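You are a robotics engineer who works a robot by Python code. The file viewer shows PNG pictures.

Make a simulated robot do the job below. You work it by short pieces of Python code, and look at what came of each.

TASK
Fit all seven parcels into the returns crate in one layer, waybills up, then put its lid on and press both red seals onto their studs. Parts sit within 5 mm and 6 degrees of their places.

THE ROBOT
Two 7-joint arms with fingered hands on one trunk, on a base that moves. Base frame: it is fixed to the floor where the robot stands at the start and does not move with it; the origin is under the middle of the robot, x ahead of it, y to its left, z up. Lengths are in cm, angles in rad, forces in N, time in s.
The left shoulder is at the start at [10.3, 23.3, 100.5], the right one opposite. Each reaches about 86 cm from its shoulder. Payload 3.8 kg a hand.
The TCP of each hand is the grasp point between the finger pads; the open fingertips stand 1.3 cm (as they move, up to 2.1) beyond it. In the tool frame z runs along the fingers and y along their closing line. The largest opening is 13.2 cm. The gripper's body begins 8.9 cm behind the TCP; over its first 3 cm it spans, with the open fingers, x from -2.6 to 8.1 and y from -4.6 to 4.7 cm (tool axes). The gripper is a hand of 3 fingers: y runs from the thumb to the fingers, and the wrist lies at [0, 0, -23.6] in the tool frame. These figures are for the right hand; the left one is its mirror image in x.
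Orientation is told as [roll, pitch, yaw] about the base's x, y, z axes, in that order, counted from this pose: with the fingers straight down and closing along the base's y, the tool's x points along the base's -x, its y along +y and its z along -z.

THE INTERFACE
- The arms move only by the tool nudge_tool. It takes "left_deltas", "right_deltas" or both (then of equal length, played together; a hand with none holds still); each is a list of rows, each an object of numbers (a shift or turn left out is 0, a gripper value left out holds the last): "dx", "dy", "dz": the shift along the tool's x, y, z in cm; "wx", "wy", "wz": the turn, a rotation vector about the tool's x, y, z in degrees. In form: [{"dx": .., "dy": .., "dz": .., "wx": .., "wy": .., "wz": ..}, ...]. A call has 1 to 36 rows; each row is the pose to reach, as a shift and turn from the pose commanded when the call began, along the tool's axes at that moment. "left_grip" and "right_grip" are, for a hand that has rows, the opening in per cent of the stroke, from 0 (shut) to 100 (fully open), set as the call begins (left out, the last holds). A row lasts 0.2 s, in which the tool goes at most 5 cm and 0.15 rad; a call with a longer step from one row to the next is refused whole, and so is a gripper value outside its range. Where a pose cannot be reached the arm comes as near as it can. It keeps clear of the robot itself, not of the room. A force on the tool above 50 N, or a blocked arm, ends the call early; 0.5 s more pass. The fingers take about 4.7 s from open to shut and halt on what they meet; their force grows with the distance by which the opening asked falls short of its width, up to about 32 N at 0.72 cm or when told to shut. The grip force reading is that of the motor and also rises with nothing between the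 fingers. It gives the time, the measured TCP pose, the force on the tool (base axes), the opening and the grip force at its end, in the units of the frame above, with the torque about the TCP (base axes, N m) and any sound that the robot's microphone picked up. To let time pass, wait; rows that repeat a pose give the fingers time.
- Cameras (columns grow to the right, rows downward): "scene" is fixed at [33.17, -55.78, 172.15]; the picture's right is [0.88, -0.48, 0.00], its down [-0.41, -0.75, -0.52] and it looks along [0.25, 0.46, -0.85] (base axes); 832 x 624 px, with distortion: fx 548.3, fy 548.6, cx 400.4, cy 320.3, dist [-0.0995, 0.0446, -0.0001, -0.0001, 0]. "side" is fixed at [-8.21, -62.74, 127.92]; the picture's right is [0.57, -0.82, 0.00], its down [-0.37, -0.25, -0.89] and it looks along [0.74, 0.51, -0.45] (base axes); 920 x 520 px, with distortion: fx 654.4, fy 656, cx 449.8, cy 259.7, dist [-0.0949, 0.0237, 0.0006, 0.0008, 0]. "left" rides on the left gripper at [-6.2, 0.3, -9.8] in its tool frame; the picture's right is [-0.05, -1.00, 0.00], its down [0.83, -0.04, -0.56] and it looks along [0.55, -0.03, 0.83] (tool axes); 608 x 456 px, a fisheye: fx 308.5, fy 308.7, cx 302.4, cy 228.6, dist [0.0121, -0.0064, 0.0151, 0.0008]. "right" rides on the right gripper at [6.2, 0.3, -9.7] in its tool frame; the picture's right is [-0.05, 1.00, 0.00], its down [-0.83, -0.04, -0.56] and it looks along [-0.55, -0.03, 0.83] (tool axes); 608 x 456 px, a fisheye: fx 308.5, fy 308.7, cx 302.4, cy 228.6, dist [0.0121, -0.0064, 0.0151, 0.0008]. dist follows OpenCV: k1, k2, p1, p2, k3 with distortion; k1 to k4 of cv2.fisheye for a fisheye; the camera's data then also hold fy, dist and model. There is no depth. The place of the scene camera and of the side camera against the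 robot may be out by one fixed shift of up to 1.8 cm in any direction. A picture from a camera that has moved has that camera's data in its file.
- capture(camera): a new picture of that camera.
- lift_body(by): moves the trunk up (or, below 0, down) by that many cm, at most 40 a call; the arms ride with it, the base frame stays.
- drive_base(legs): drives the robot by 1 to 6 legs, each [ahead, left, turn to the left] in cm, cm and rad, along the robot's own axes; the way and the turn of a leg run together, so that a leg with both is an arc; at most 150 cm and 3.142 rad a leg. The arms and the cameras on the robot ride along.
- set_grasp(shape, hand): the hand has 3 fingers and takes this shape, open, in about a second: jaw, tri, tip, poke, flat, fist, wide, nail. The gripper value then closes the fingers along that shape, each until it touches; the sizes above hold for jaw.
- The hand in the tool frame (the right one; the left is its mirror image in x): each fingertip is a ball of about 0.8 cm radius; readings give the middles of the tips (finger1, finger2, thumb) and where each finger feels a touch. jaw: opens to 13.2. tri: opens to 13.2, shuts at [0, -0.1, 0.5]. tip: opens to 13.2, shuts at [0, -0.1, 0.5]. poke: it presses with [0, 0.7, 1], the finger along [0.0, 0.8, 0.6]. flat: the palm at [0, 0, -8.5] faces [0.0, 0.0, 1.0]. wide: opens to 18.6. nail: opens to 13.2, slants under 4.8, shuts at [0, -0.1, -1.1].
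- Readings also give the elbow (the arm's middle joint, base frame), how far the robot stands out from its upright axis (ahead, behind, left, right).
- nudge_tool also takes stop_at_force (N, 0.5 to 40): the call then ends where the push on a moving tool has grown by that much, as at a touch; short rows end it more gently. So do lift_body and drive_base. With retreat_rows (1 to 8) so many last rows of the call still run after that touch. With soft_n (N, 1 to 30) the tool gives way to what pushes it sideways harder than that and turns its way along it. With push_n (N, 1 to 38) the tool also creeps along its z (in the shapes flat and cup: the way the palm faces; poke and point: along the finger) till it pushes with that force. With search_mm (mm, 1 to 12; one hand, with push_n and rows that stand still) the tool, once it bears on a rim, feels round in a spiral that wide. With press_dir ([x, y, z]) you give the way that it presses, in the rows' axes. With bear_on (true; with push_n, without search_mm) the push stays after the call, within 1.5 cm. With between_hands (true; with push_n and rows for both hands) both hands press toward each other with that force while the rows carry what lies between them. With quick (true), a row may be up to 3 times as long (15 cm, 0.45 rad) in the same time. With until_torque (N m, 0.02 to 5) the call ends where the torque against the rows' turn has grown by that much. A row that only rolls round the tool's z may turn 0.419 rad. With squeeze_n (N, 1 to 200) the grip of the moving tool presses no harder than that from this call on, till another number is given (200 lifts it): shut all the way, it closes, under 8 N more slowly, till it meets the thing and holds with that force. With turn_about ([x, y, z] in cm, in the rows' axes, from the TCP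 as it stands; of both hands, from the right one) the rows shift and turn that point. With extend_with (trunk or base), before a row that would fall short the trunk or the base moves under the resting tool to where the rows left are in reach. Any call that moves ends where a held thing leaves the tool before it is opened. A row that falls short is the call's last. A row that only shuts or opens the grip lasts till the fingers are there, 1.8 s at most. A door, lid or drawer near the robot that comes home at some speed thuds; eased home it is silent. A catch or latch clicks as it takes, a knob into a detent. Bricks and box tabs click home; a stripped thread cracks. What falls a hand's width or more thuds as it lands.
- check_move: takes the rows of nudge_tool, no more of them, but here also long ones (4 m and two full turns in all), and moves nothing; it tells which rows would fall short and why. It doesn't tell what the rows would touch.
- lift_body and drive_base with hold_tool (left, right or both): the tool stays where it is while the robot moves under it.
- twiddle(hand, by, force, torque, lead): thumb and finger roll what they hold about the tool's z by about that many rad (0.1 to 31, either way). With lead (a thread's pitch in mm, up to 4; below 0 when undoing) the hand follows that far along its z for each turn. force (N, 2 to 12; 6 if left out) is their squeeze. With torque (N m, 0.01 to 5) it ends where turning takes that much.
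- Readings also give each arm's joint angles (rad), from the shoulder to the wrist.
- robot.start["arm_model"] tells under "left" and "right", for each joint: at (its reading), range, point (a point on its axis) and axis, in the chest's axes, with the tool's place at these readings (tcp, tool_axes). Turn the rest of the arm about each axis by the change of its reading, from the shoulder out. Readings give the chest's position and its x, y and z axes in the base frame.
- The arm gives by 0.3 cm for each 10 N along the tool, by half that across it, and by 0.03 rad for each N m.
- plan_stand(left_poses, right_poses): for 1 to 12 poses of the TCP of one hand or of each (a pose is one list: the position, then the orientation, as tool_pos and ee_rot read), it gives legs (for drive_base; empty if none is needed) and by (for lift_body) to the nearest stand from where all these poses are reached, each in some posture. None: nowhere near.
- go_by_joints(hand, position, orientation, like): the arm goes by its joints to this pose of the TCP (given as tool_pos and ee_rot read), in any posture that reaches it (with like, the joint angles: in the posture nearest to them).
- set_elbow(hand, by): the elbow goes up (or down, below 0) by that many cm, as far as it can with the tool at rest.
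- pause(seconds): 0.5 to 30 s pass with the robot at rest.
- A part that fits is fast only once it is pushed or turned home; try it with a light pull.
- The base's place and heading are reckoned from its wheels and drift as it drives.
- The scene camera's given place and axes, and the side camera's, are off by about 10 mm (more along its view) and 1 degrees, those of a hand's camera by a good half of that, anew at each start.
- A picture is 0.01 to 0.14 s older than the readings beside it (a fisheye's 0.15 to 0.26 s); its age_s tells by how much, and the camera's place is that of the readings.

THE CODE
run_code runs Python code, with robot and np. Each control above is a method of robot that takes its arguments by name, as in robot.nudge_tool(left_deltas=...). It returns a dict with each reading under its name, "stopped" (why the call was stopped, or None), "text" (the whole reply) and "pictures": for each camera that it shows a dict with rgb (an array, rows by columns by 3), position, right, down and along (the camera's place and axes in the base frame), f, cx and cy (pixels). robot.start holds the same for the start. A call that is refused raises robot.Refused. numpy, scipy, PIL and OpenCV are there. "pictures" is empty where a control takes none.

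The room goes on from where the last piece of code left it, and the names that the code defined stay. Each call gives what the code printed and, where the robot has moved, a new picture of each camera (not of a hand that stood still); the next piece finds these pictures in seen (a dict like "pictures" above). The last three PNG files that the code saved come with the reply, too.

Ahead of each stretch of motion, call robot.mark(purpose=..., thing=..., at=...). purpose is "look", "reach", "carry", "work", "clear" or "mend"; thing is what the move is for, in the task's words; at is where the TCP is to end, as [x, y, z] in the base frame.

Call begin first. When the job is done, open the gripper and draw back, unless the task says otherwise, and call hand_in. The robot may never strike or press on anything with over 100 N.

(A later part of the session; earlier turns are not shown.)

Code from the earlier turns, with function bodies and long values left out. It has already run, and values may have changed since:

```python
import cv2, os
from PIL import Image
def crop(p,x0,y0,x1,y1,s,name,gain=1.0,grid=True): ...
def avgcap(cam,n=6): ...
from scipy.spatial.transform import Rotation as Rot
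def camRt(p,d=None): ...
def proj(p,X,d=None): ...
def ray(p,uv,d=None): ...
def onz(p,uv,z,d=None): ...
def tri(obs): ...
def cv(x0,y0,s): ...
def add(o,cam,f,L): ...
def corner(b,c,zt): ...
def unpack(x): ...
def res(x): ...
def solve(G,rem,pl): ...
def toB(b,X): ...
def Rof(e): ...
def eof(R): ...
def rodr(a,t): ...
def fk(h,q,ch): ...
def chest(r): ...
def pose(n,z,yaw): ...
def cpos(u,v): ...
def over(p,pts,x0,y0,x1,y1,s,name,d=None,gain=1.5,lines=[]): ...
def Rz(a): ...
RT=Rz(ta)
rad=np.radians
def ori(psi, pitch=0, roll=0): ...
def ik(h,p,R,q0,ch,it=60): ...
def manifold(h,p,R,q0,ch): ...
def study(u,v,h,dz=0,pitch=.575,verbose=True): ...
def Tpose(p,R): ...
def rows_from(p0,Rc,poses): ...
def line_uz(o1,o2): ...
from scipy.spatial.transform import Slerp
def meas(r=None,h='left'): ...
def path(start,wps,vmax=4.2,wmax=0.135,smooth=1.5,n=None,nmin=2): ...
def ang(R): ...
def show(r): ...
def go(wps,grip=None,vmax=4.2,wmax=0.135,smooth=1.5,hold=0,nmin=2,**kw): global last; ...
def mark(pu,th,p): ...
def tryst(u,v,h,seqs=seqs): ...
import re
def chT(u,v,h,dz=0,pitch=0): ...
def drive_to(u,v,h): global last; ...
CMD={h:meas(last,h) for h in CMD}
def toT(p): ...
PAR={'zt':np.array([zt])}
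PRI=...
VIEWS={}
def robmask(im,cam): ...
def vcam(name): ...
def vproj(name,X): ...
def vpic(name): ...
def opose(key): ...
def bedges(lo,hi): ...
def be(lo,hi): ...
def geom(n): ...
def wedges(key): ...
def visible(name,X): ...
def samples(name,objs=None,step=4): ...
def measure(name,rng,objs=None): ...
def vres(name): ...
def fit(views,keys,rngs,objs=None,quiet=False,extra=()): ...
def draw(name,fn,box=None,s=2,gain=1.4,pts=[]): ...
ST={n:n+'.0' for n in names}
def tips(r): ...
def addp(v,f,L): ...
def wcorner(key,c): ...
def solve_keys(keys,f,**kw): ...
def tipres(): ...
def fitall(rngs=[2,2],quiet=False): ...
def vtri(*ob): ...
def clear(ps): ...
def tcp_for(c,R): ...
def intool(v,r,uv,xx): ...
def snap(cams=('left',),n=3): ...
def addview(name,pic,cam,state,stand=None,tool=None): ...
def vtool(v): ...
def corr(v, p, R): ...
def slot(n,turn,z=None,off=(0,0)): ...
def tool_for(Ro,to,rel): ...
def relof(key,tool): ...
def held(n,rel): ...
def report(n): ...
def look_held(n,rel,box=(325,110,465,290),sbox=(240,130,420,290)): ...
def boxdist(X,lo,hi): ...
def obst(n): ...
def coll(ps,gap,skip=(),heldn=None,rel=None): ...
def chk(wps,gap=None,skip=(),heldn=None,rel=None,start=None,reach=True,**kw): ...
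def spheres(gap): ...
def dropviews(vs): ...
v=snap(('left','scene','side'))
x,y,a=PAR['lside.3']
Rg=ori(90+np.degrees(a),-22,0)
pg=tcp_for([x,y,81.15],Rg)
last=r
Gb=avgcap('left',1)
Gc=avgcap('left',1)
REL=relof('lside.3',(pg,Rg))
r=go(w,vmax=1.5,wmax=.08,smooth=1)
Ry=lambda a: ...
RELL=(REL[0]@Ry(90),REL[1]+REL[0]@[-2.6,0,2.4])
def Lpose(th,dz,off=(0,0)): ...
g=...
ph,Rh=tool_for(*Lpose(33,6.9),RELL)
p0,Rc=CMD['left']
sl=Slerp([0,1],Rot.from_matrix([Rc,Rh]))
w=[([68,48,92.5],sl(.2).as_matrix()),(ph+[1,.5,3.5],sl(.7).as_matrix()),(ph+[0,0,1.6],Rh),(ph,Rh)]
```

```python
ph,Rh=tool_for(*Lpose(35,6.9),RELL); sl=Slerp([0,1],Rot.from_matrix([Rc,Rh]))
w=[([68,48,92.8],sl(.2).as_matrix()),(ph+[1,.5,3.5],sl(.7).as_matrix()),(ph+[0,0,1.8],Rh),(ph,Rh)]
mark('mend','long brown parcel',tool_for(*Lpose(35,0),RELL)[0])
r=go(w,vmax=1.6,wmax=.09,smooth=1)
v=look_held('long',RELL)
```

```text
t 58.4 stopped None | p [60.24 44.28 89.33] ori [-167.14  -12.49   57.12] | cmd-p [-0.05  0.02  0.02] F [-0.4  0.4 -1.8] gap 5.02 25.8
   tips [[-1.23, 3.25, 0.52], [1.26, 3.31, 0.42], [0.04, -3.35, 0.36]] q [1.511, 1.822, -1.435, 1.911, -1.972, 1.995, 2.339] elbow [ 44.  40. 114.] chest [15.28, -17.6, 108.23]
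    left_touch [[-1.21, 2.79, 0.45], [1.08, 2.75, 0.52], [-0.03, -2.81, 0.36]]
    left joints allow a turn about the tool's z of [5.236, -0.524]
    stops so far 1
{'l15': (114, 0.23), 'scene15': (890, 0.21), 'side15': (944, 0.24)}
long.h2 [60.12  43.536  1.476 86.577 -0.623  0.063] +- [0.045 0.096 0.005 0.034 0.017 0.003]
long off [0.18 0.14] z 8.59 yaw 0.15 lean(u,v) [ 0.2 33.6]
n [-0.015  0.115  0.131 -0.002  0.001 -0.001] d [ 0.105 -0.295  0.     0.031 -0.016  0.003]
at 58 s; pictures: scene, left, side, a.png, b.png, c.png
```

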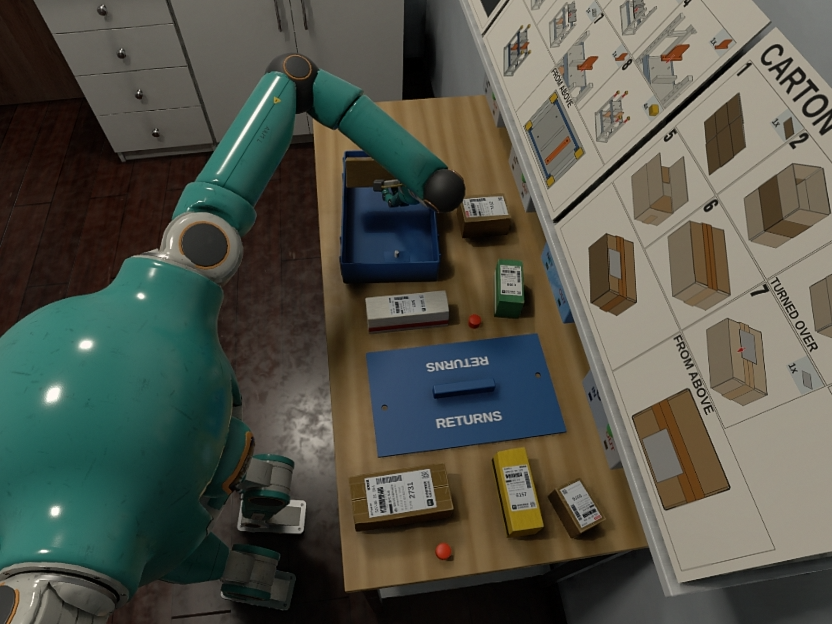

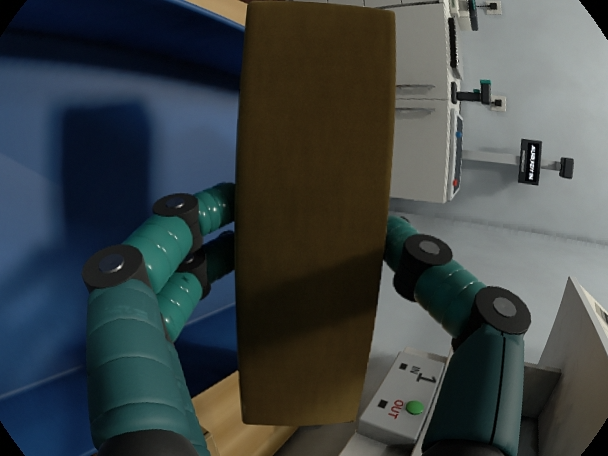

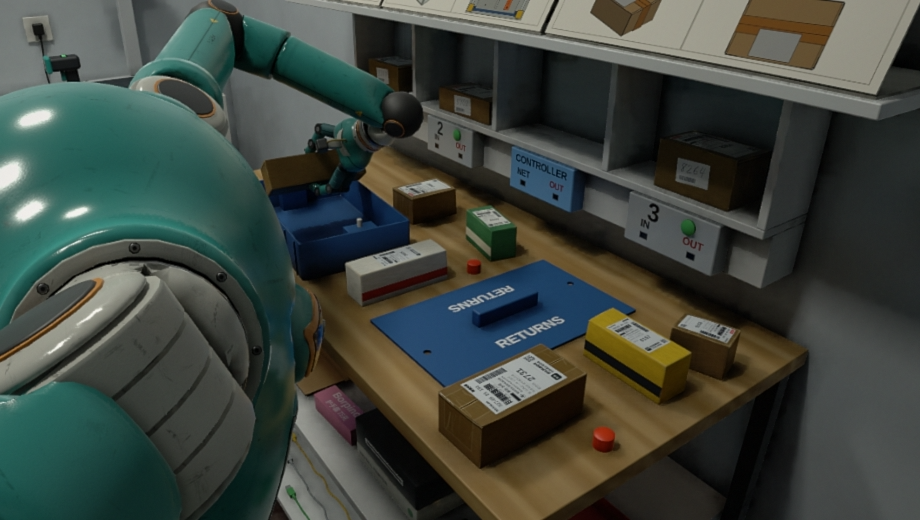

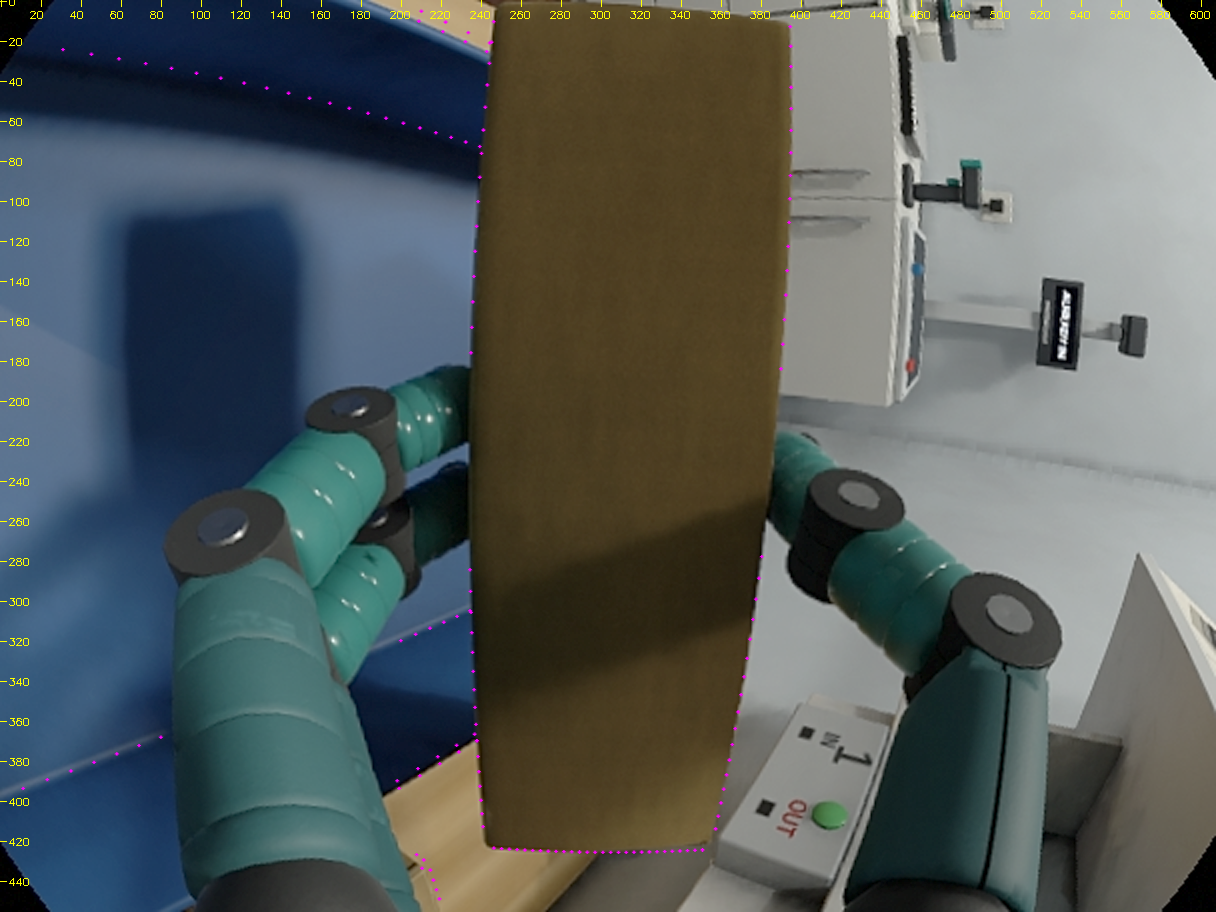

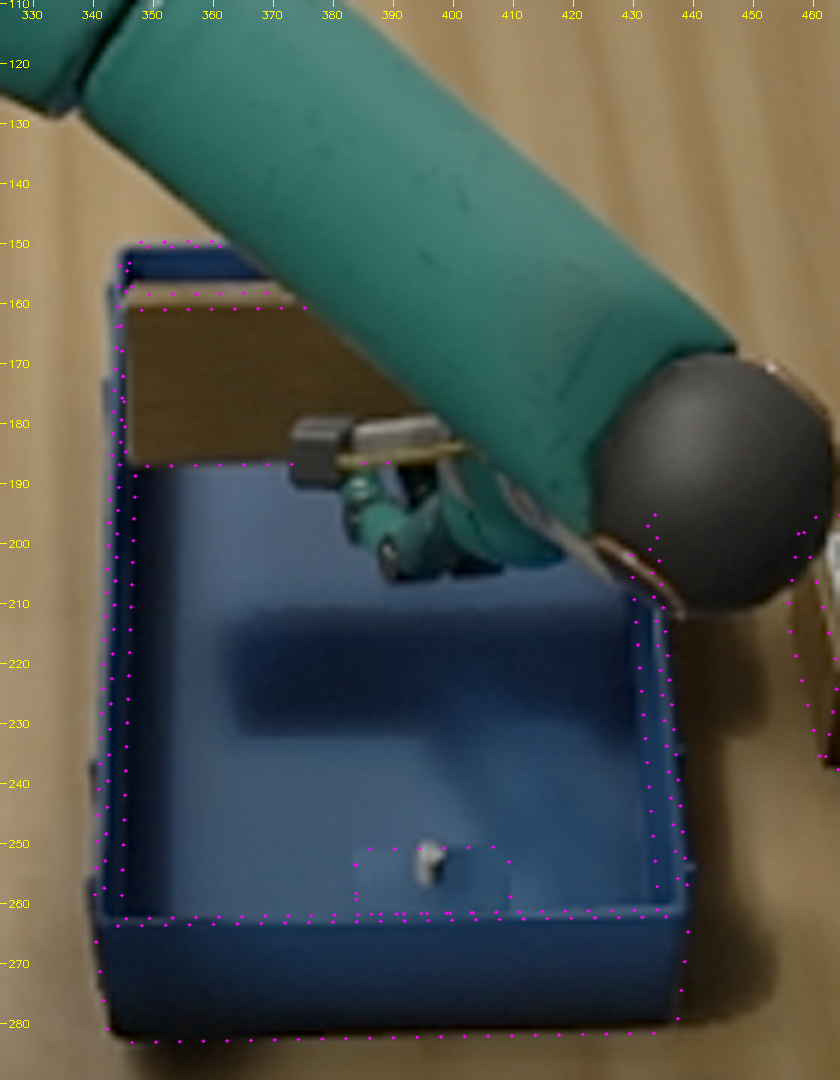

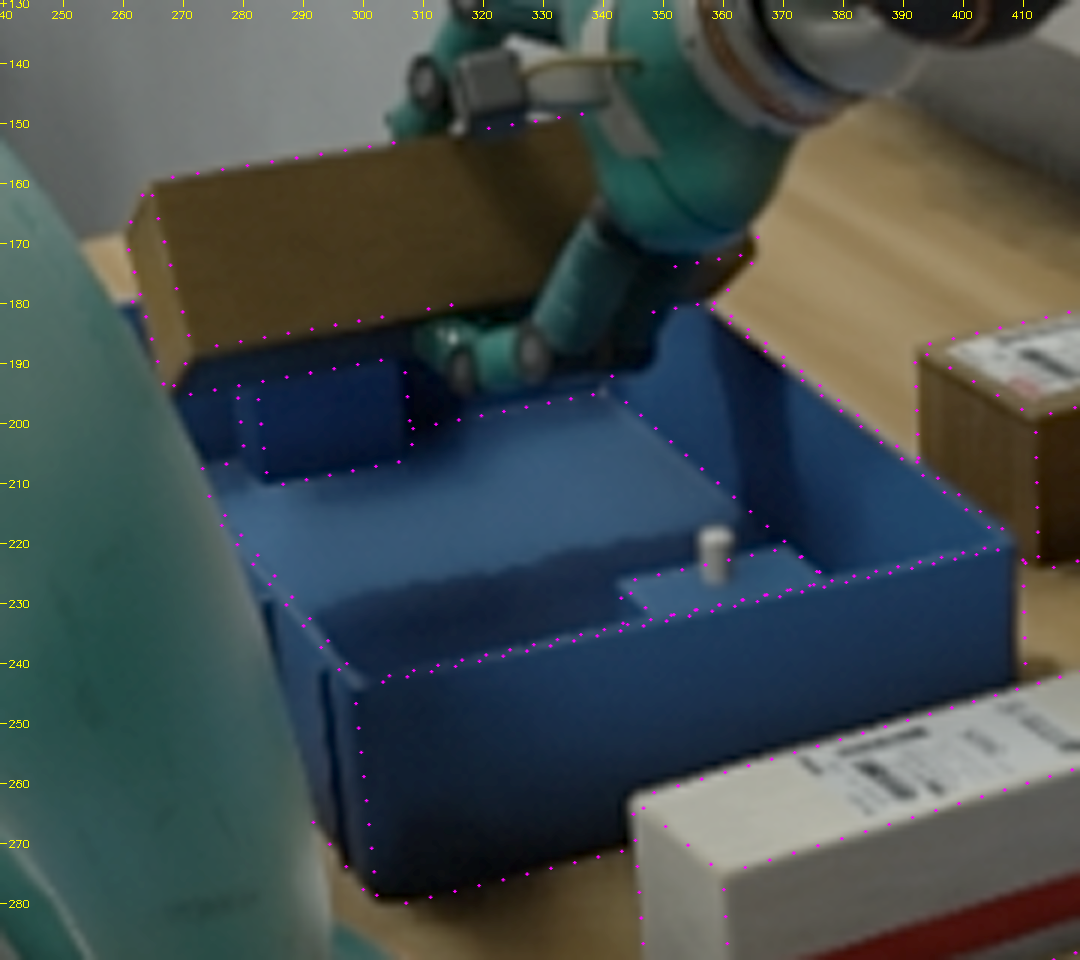

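```python
def robmask(im,cam):
    f=cv2.GaussianBlur(im,(0,0),1).astype(float); R,G,Bl=f[...,0],f[...,1],f[...,2]; hand=cam in('left','right')
    el=lambda k:cv2.getStructuringElement(cv2.MORPH_ELLIPSE,(k,k))
    m=((G>R*1.35+3)&(Bl>G*0.8)&(Bl<G*1.17)&(G>15)).astype(np.uint8)
    m=cv2.morphologyEx(m,cv2.MORPH_OPEN,el(9) if hand else np.ones((4,4),np.uint8))
    n,lab,st,_=cv2.connectedComponentsWithStats(m); m=((st[:,4]>(150 if hand else 25))[lab]&(m>0)).astype(np.uint8)
    k,dl=(45,11) if hand else (11,5)
    grey=((f.max(2)-f.min(2)<9)&(f.max(2)<75)).astype(np.uint8)&cv2.dilate(m,el(k))
    grey=cv2.morphologyEx(grey,cv2.MORPH_OPEN,el(7 if hand else 3))
    return cv2.dilate(cv2.morphologyEx(m|grey,cv2.MORPH_CLOSE,el(k//2)),el(dl))>0
for k,V in VIEWS.items(): V['mask']=robmask(V['p']['rgb'],V['cam'])
PAR['crate.1']=PAR['crate.0'].copy(); ST['crate']='crate.1'
for k,V in VIEWS.items():
    if int(re.sub(r'\D','',k))>=8: V['state']['crate']='crate.1'
key=ST['long']; PAR[key]=PRI[key][0].copy(); PRI[key]=(PRI[key][0],[.3,.3,.02,.15,.01,.01])
fitall([3,2,2],quiet=True)
for k in ('zt','crate.0','crate.1','crate.d','crate.w','cam.left','cam.scene'): print(k,PAR[k])
for k in PAR:
    if k.startswith('n.l'): print(k,PAR[k])
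report('long')
draw(v[1],'b.png',(335,140,405,200),12); draw(v[2],'c.png',(250,140,380,210),8)
```

```text
zt [78.021]
crate.0 [59.65  40.688 -0.097]
crate.1 [59.593 40.698 -0.097]
crate.d [19.131 32.216  6.489]
crate.w [ 0.261  0.327  4.989 13.156  1.337]
cam.left [-0.312 -0.288 -0.491  0.008  0.005  0.002]
cam.scene [-0.068  1.154  2.87  -0.001  0.006 -0.009]
n.l0 [ 0.03  -0.049 -0.04   0.001  0.002 -0.002]
n.l1 [ 0.015  0.027 -0.029 -0.     0.002 -0.001]
n.l2 [-0.02   0.015 -0.078  0.004 -0.004  0.004]
n.l3 [ 0.     0.024 -0.059  0.    -0.     0.   ]
n.l4 [ 0.077  0.277  0.05  -0.001 -0.001  0.001]
n.l5 [-0.012  0.243  0.053 -0.003  0.001  0.003]
n.l6 [ 0.078 -0.169  0.044 -0.001 -0.    -0.001]
n.l8 [ 0.043 -0.095  0.005  0.001  0.002 -0.001]
n.l9 [-0.166 -0.029 -0.175  0.001 -0.002 -0.002]
n.l10 [-0.036 -0.046  0.041 -0.001 -0.001 -0.001]
n.l12 [ 0.033 -0.05   0.029 -0.     0.002  0.001]
n.l14 [ 0.124 -0.139  0.13   0.001  0.002  0.001]
n.l15 [-0.031  0.072  0.023 -0.001  0.001 -0.001]
long off [0.3  0.53] z 8.46 yaw 0.45 lean(u,v) [ 0.1 32.7]
at 58 s; pictures: b.png, c.png
```

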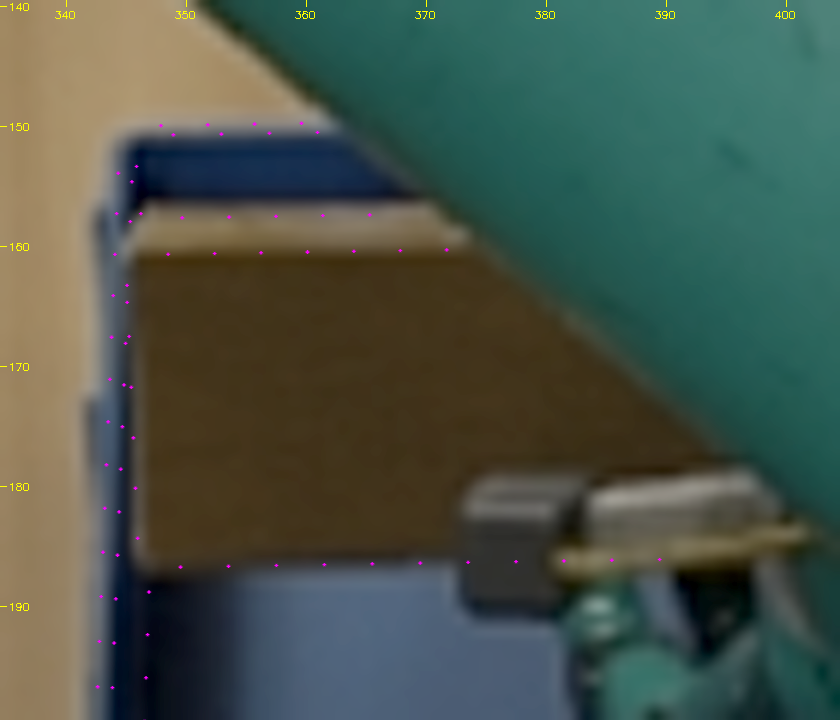

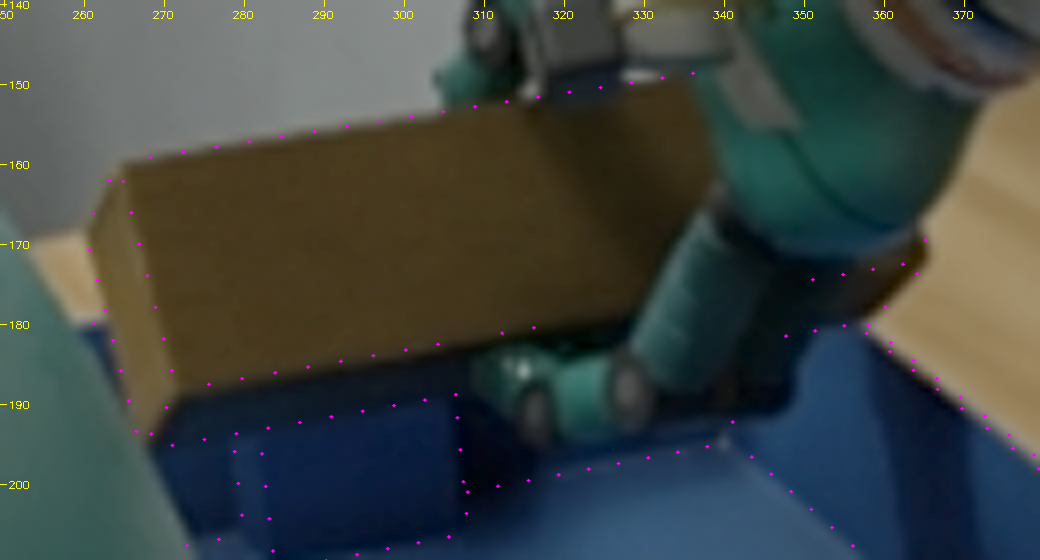

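```python
RC=opose(ST['crate'])[0]
p0,Rc=CMD['left']; R1=Rz(rad(-.3))@Rc; p1=p0+RC@[-.28,-.12,0]
r=go([(p1+[0,0,-.15],R1),(p1+[0,0,-6.85],R1)],vmax=.55,smooth=0,stop_at_force=3)
RELL=relof(ST['long'],meas(VIEWS[v[0]]['tool']))
v=look_held('long',RELL)
```

```text
t 62.2 stopped stopped in row 15 (left hand): the force on the tool changed by as much as was asked; the commanded pose now lies on the row's line, as far along as the tool got | p [59.99 44.13 82.84] ori [-167.25  -12.49   57.12] | cmd-p [0. 0. 0.] F [-0.1  0.9  1. ] gap 5.02 26.1
   tips [[-1.23, 3.25, 0.52], [1.26, 3.31, 0.42], [0.04, -3.35, 0.36]] q [1.506, 1.719, -1.604, 1.857, -1.991, 1.864, 2.454] elbow [ 47.  38. 113.] chest [15.05, -17.47, 108.37]
    left_touch [[-1.22, 2.75, 0.53], [1.1, 2.89, 0.46], [0.0, -2.83, 0.37]]
    left joints allow a turn about the tool's z of [5.411, -0.524]
    stops so far 1
    stopped in row 15 (left hand) the force on the tool changed by as much as was asked; the commanded pose now lies on the row's line, as far along as the tool got
{'l16': (241, 0.38), 'scene16': (915, 0.21), 'side16': (924, 0.2)}
long.h3 [59.854 43.565  1.484 79.981 -0.575  0.064] +- [0.077 0.075 0.007 0.029 0.018 0.003]
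long off [-0.02  0.28] z 1.96 yaw 0.82 lean(u,v) [ 0.4 31.3]
n [ 0.003 -0.039  0.16   0.001 -0.002  0.002] d [-0.085 -0.065  0.006 -0.013  0.029  0.002]
at 62 s; pictures: scene, left, side, a.png, b.png, c.png
```

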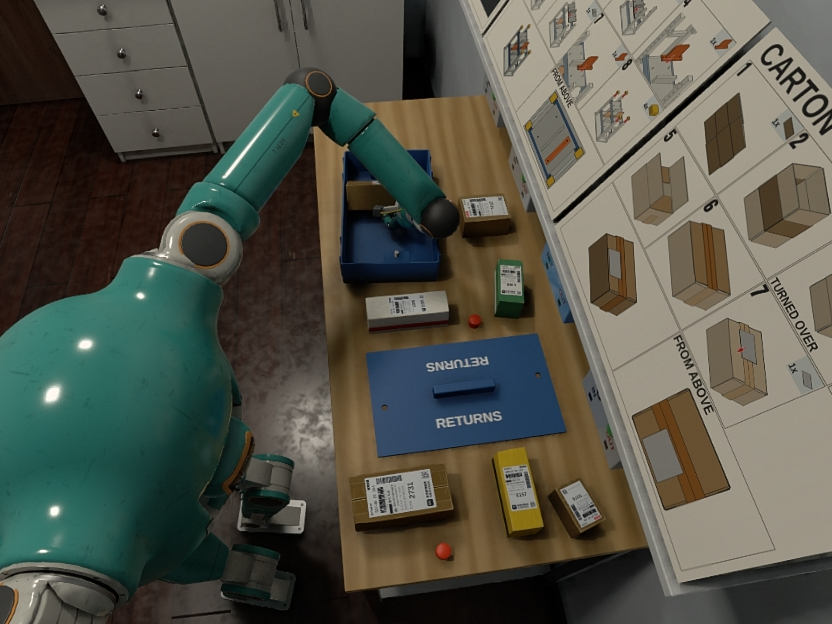

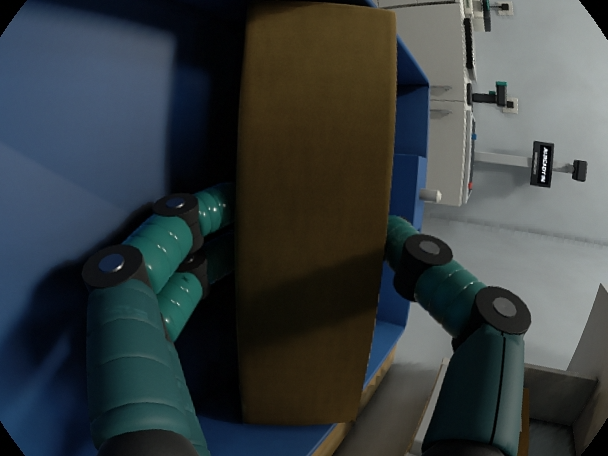

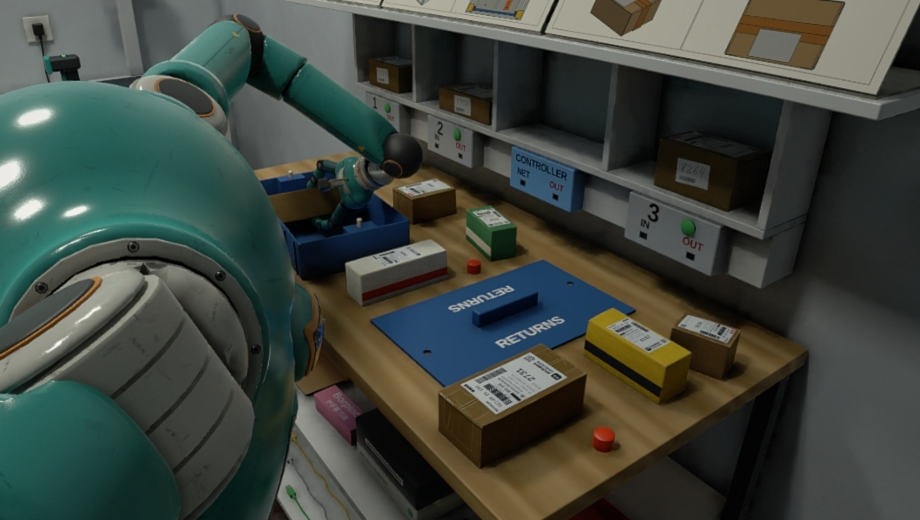

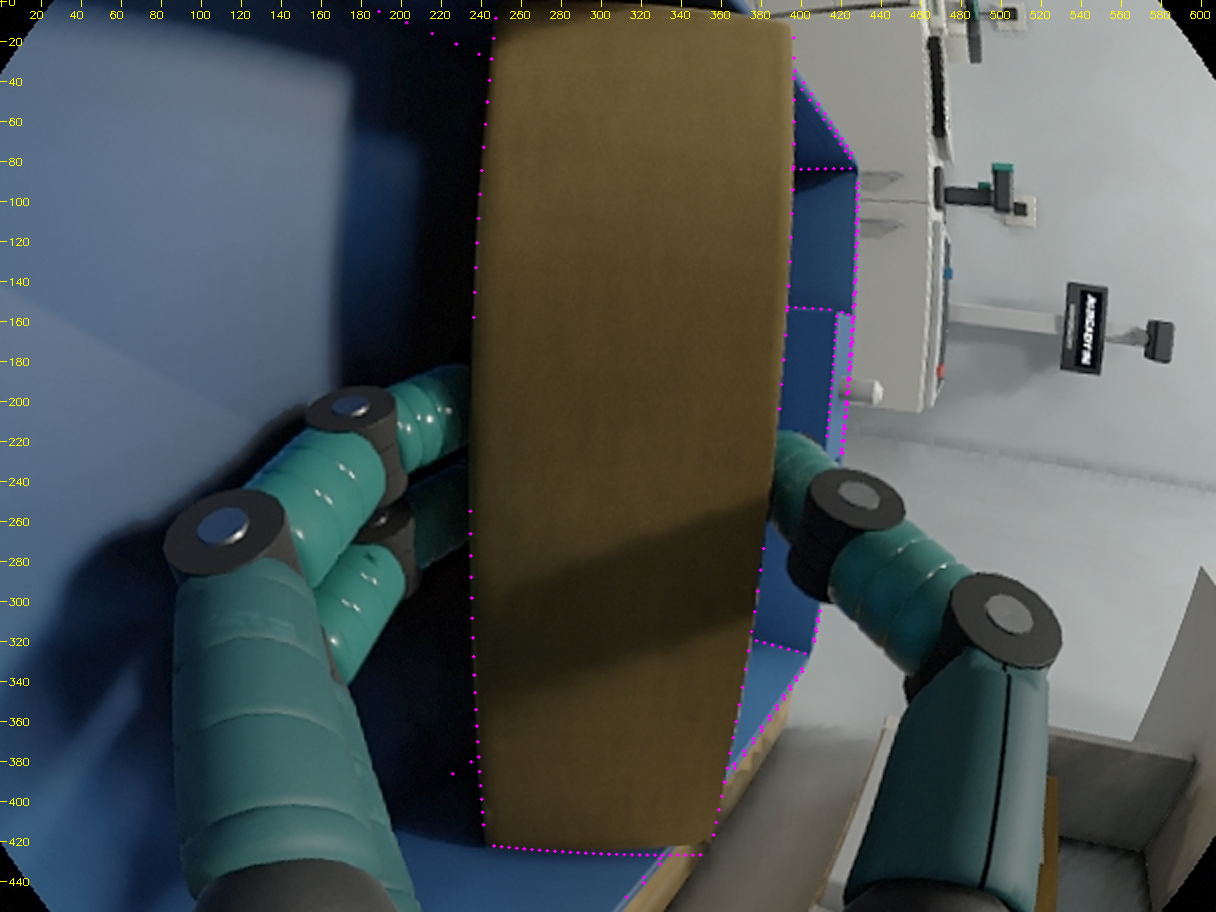

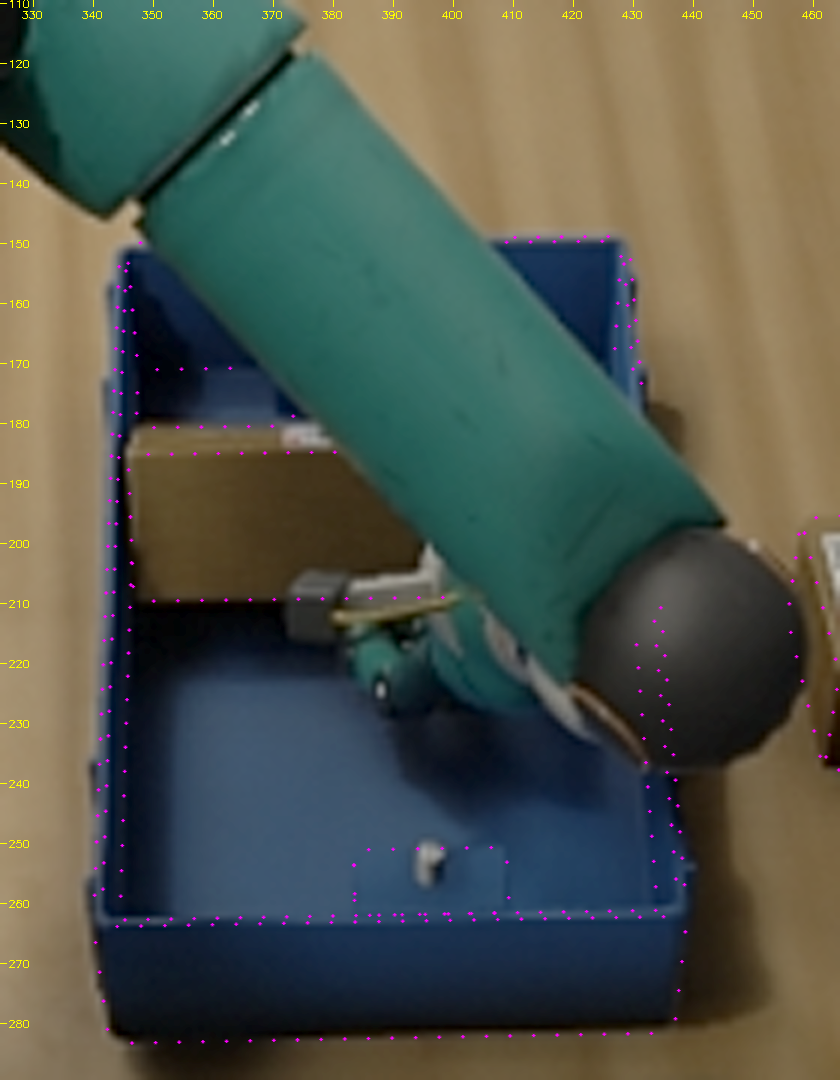

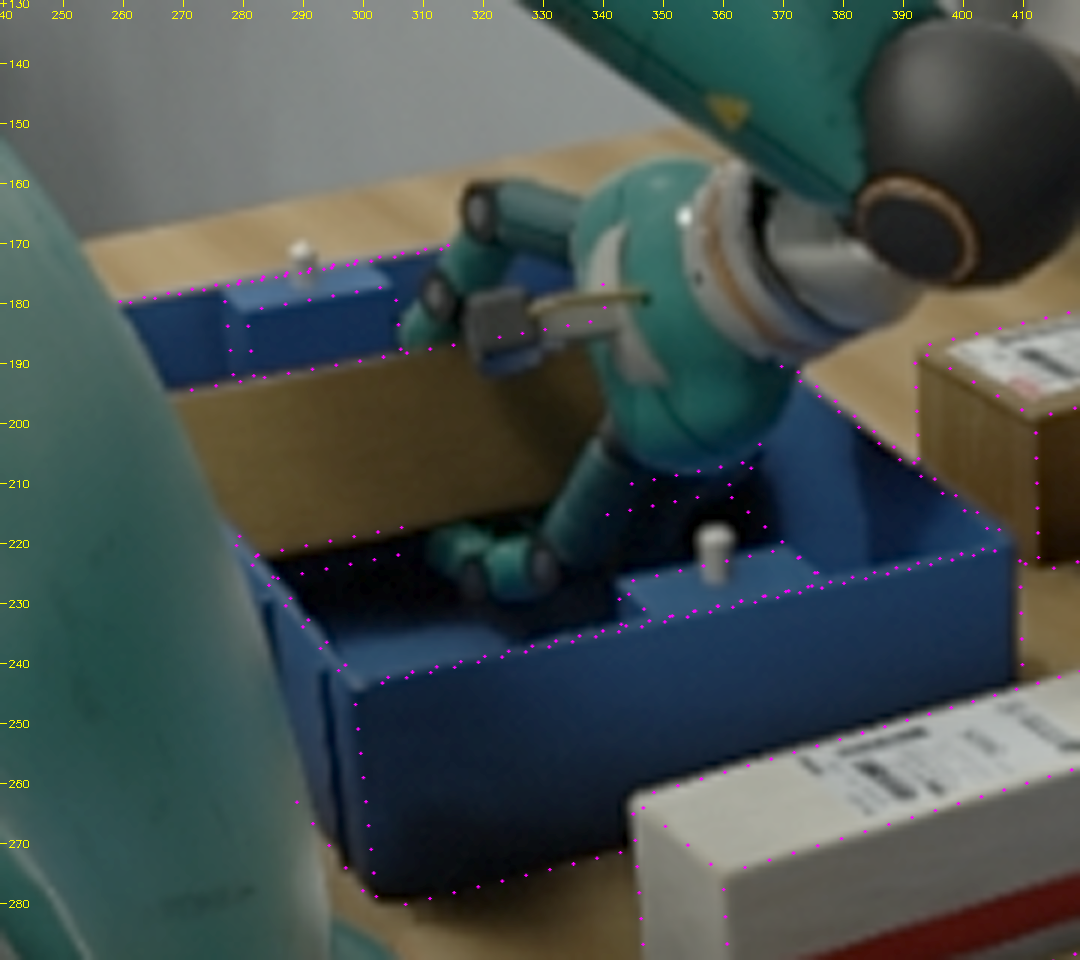

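```python
print(RT.T@last['left_wrist_torque'])
p0,Rc=CMD['left']; p1=p0-0.85*Rc[:,1]
w=[(p1,Rc),(p1+RC@[0,-2.6,0],Rc),(p1+RC@[0,-3.7,0.1],Rc)]
chk(w,gap=6.7,skip=['long'],vmax=.35,smooth=.2)
S=spheres(6.7); X=S[:,:3]@Rc.T+w[-1][0]; Ro,to=opose(ST['crate']); print(np.min([boxdist((X-to)@Ro,lo,hi)-S[:,3] for lo,hi in obst('crate')],0).round(1))
```

```text
[0.014 0.048 0.01 ]
16 {'hand-table': (0.05, 0), 'hand-crate': (-0.28, 0)} every row is in reach
[1.  1.1 1.2 1.3 1.7 2.1 2.5 4.  4.  0.5 0.6 0.7 0.8 1.2 1.6 2.  3.5 4.3 7.6 8.1 8.5 8.4 8.4 8.6 8.8 8.4 8.  2.2 5.4 3.3 4.9 7.8 4.3 1.9 2.8]
at 62 s; pictures: scene, side
```

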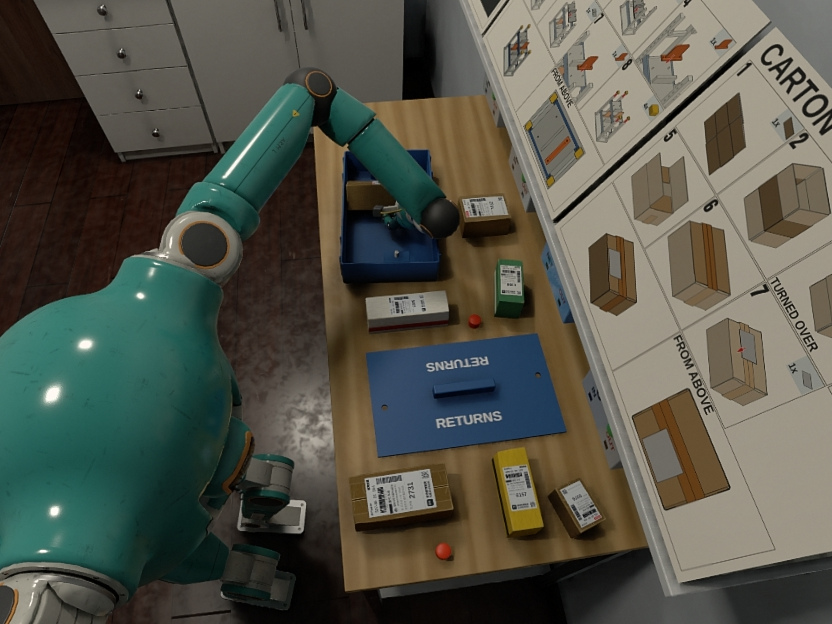

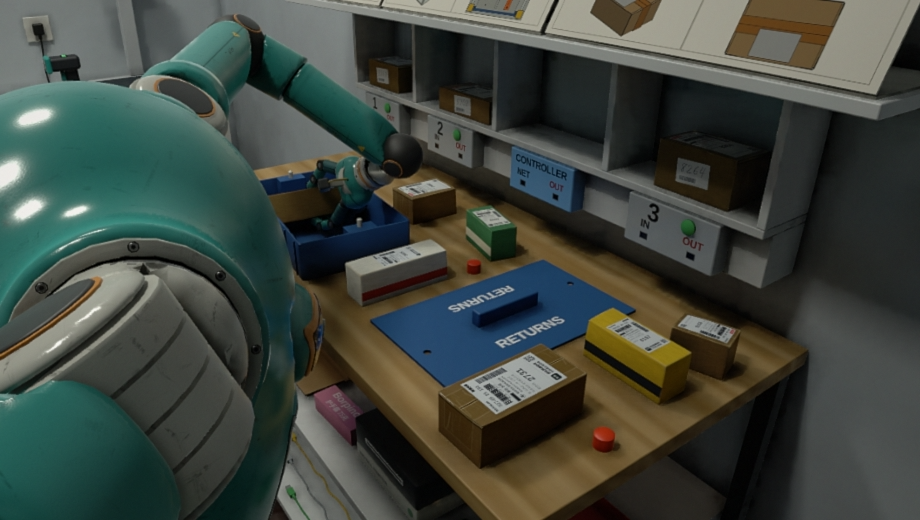

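```python
def play(ps,grip=None,**kw):
    global last
    if grip is not None: kw['left_grip']=float(grip)
    r=robot.nudge_tool(left_deltas=rows_from(*CMD['left'],ps),**kw); last=r
    CMD['left']=meas(r) if r['stopped'] else ps[-1]
    show(r); return r
ps=[(p0-0.55*Rc[:,1],Rc),(p1,Rc)]+[(p1+RC@[0,-d,-.1],Rc) for d in np.linspace(.3,4.0,11)]
r=play(ps,grip=51)
Ro,to=slot('long',90); PAR['long.c']=np.array([to[0],to[1],PAR['crate.1'][2]+np.pi/2]); ST['long']='long.c'
v=snap(('left','scene','side')); draw(v[0],'a.png'); draw(v[1],'b.png',(325,110,465,290),6)
```

```text
t 65.2 stopped None | p [59.63 40.56 83.38] ori [-167.25  -12.49   57.12] | cmd-p [0.03 0.07 0.06] F [-0.5 -0.4 -0.1] gap 6.68 0.2
   tips [[-1.27, 4.18, 0.53], [1.19, 4.18, 0.5], [-0.07, -4.35, 0.37]] q [1.52, 1.684, -1.567, 1.925, -1.946, 1.946, 2.534] elbow [ 48.  38. 112.] chest [15.06, -17.47, 108.37]
    left joints allow a turn about the tool's z of [5.585, -0.349]
    stops so far 1
at 65 s; pictures: scene, left, side, a.png, b.png
```

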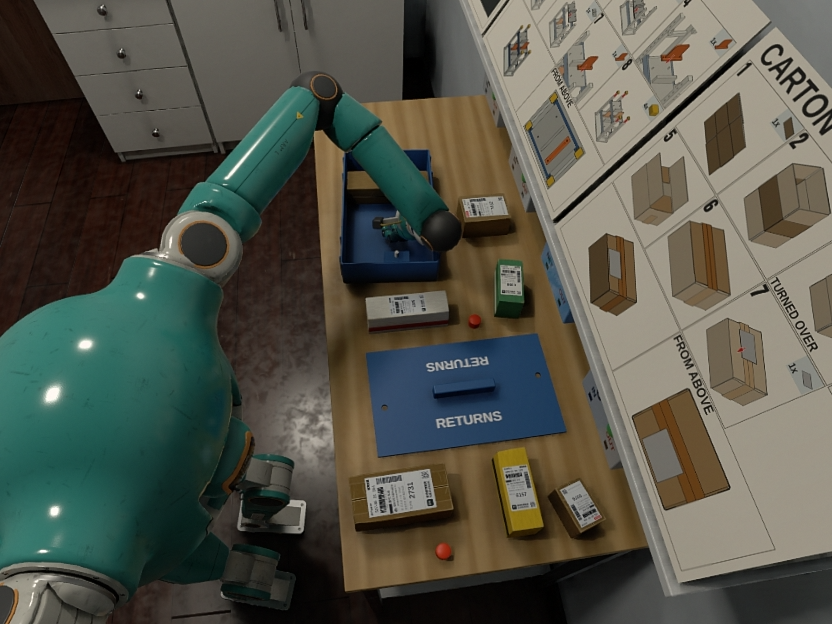

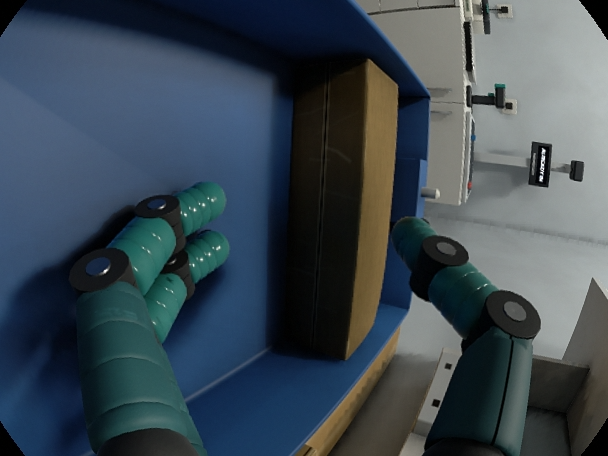

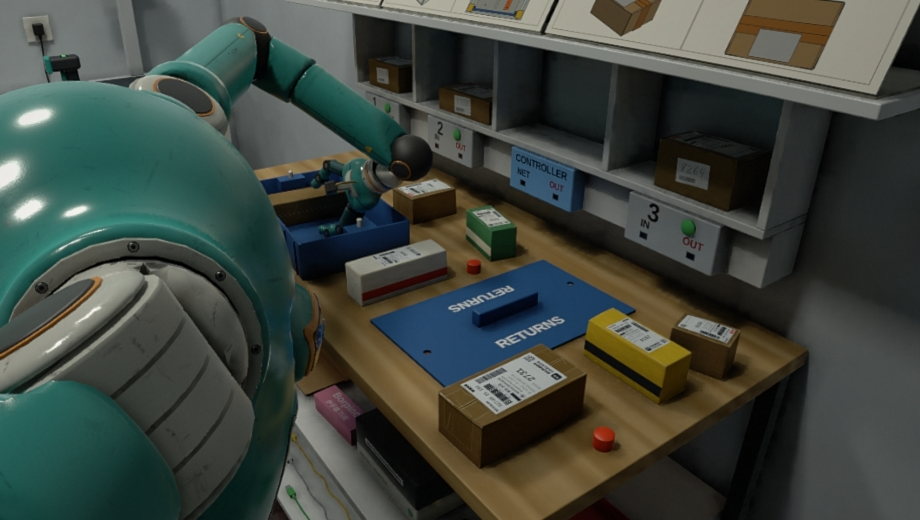

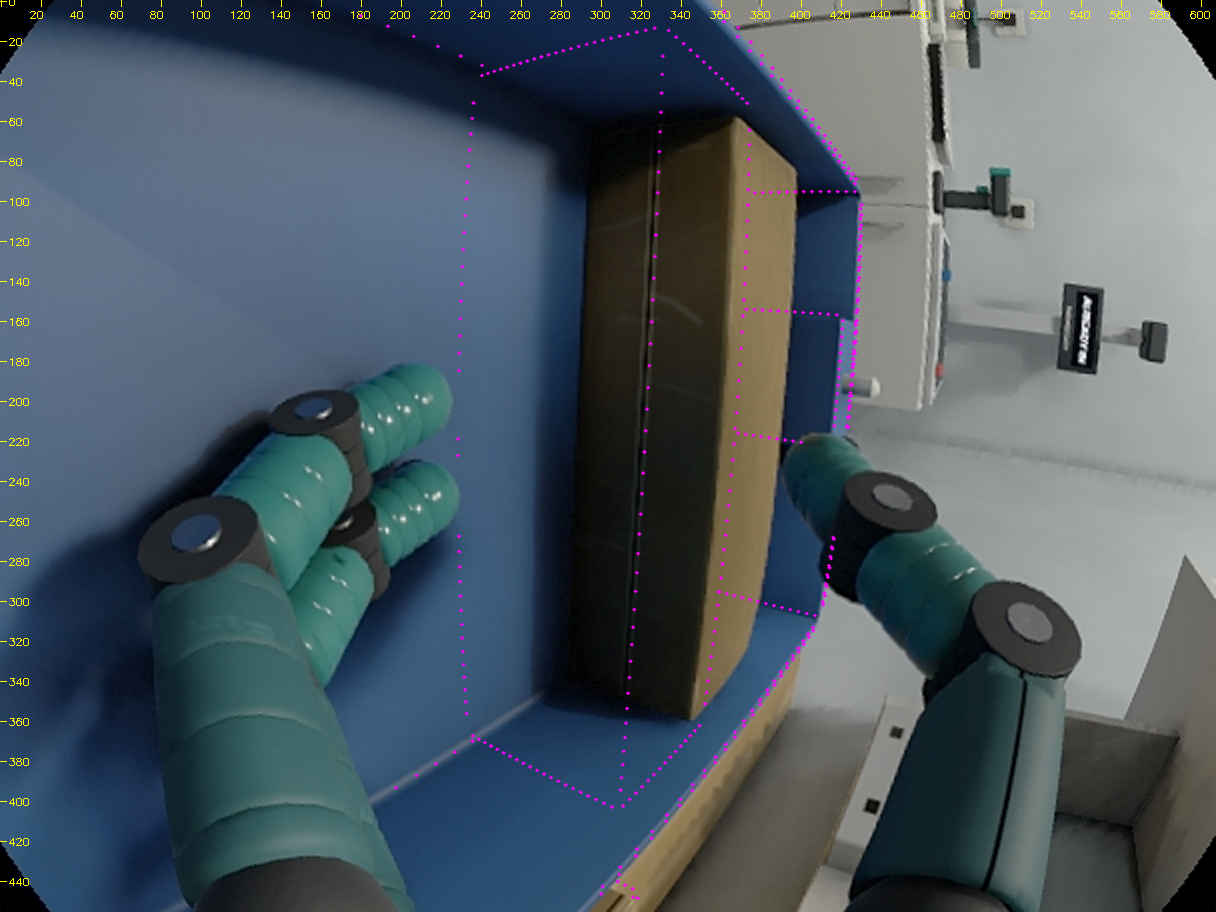

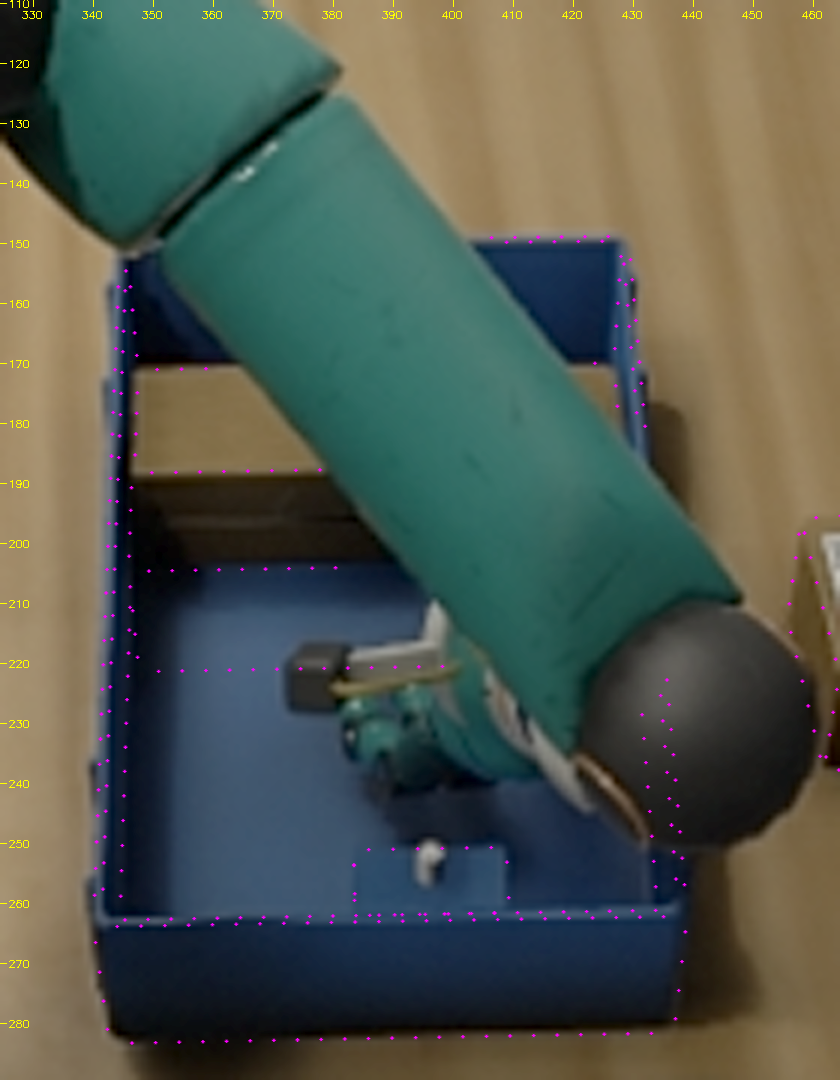

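```python
del ST['long'],PAR['long.c']
RC,TC=opose(ST['crate']); c=TC+RC@[0,7.6,0]
PAR['lside.c']=np.array([c[0],c[1],PAR['crate.1'][2]+np.pi/2]); ST['lside']='lside.c'
for k in v: VIEWS[k]['state']=dict(ST)
fit(v,['lside.c','n.'+v[0]],[8,5,3,2]); print(RC.T@(opose('lside.c')[1]-TC),np.degrees(PAR['lside.c'][2]-PAR['crate.1'][2]))
draw(v[0],'a.png')
Ro,to=opose('lside.c')
Rg=ori(90+np.degrees(PAR['lside.c'][2]),-15,0); pg=tcp_for(to+[0,0,3.8],Rg)
REL=relof('lside.c',(pg,Rg)); RELL=(REL[0]@Ry(90),REL[1]+REL[0]@[-2.6,0,2.4])
p0,Rc=CMD['left']; sl=Slerp([0,1],Rot.from_matrix([Rc,Rg]))
w=[(p0+RC@[0,3.5,1.6],sl(.45).as_matrix()),(pg+RC@[0,-.3,2.2],sl(.9).as_matrix()),(pg+RC@[0,-.1,1.6],Rg),(pg+RC@[0,-.1,0],Rg)]
chk(w,gap=6.6,vmax=1.2,wmax=.11,smooth=.3)
st=dict(ST); del ST['lside']
w2=[tool_for(*Lpose(t,.15),RELL) for t in np.linspace(85,32,8)]
chk(w2,start=(pg,Rg),gap=5,heldn='long',rel=RELL,smooth=0,reach=False); chk(w+w2,gap=5); ST=st
```

```text
{'l17': (303, 0.55), 'scene17': (901, 0.21), 'side17': (934, 0.18)}
lside.c [60.357 48.725  1.475] +- [0.046 0.051 0.007]
[-0.015  8.064  0.327] 90.078499783776
13 {'hand-table': (0.7, 0), 'hand-crate': (-0.03, 59), 'hand-lside': (0.52, 59)} every row is in reach
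10 {'hand-table': (0.81, 59), 'hand-crate': (0.48, 59), 'held-table': (0.34, 0), 'held-crate': (0.01, 0)} 
18 {'hand-table': (0.81, 59), 'hand-crate': (0.48, 59)} every row is in reach
at 65 s; pictures: scene, side, a.png
```

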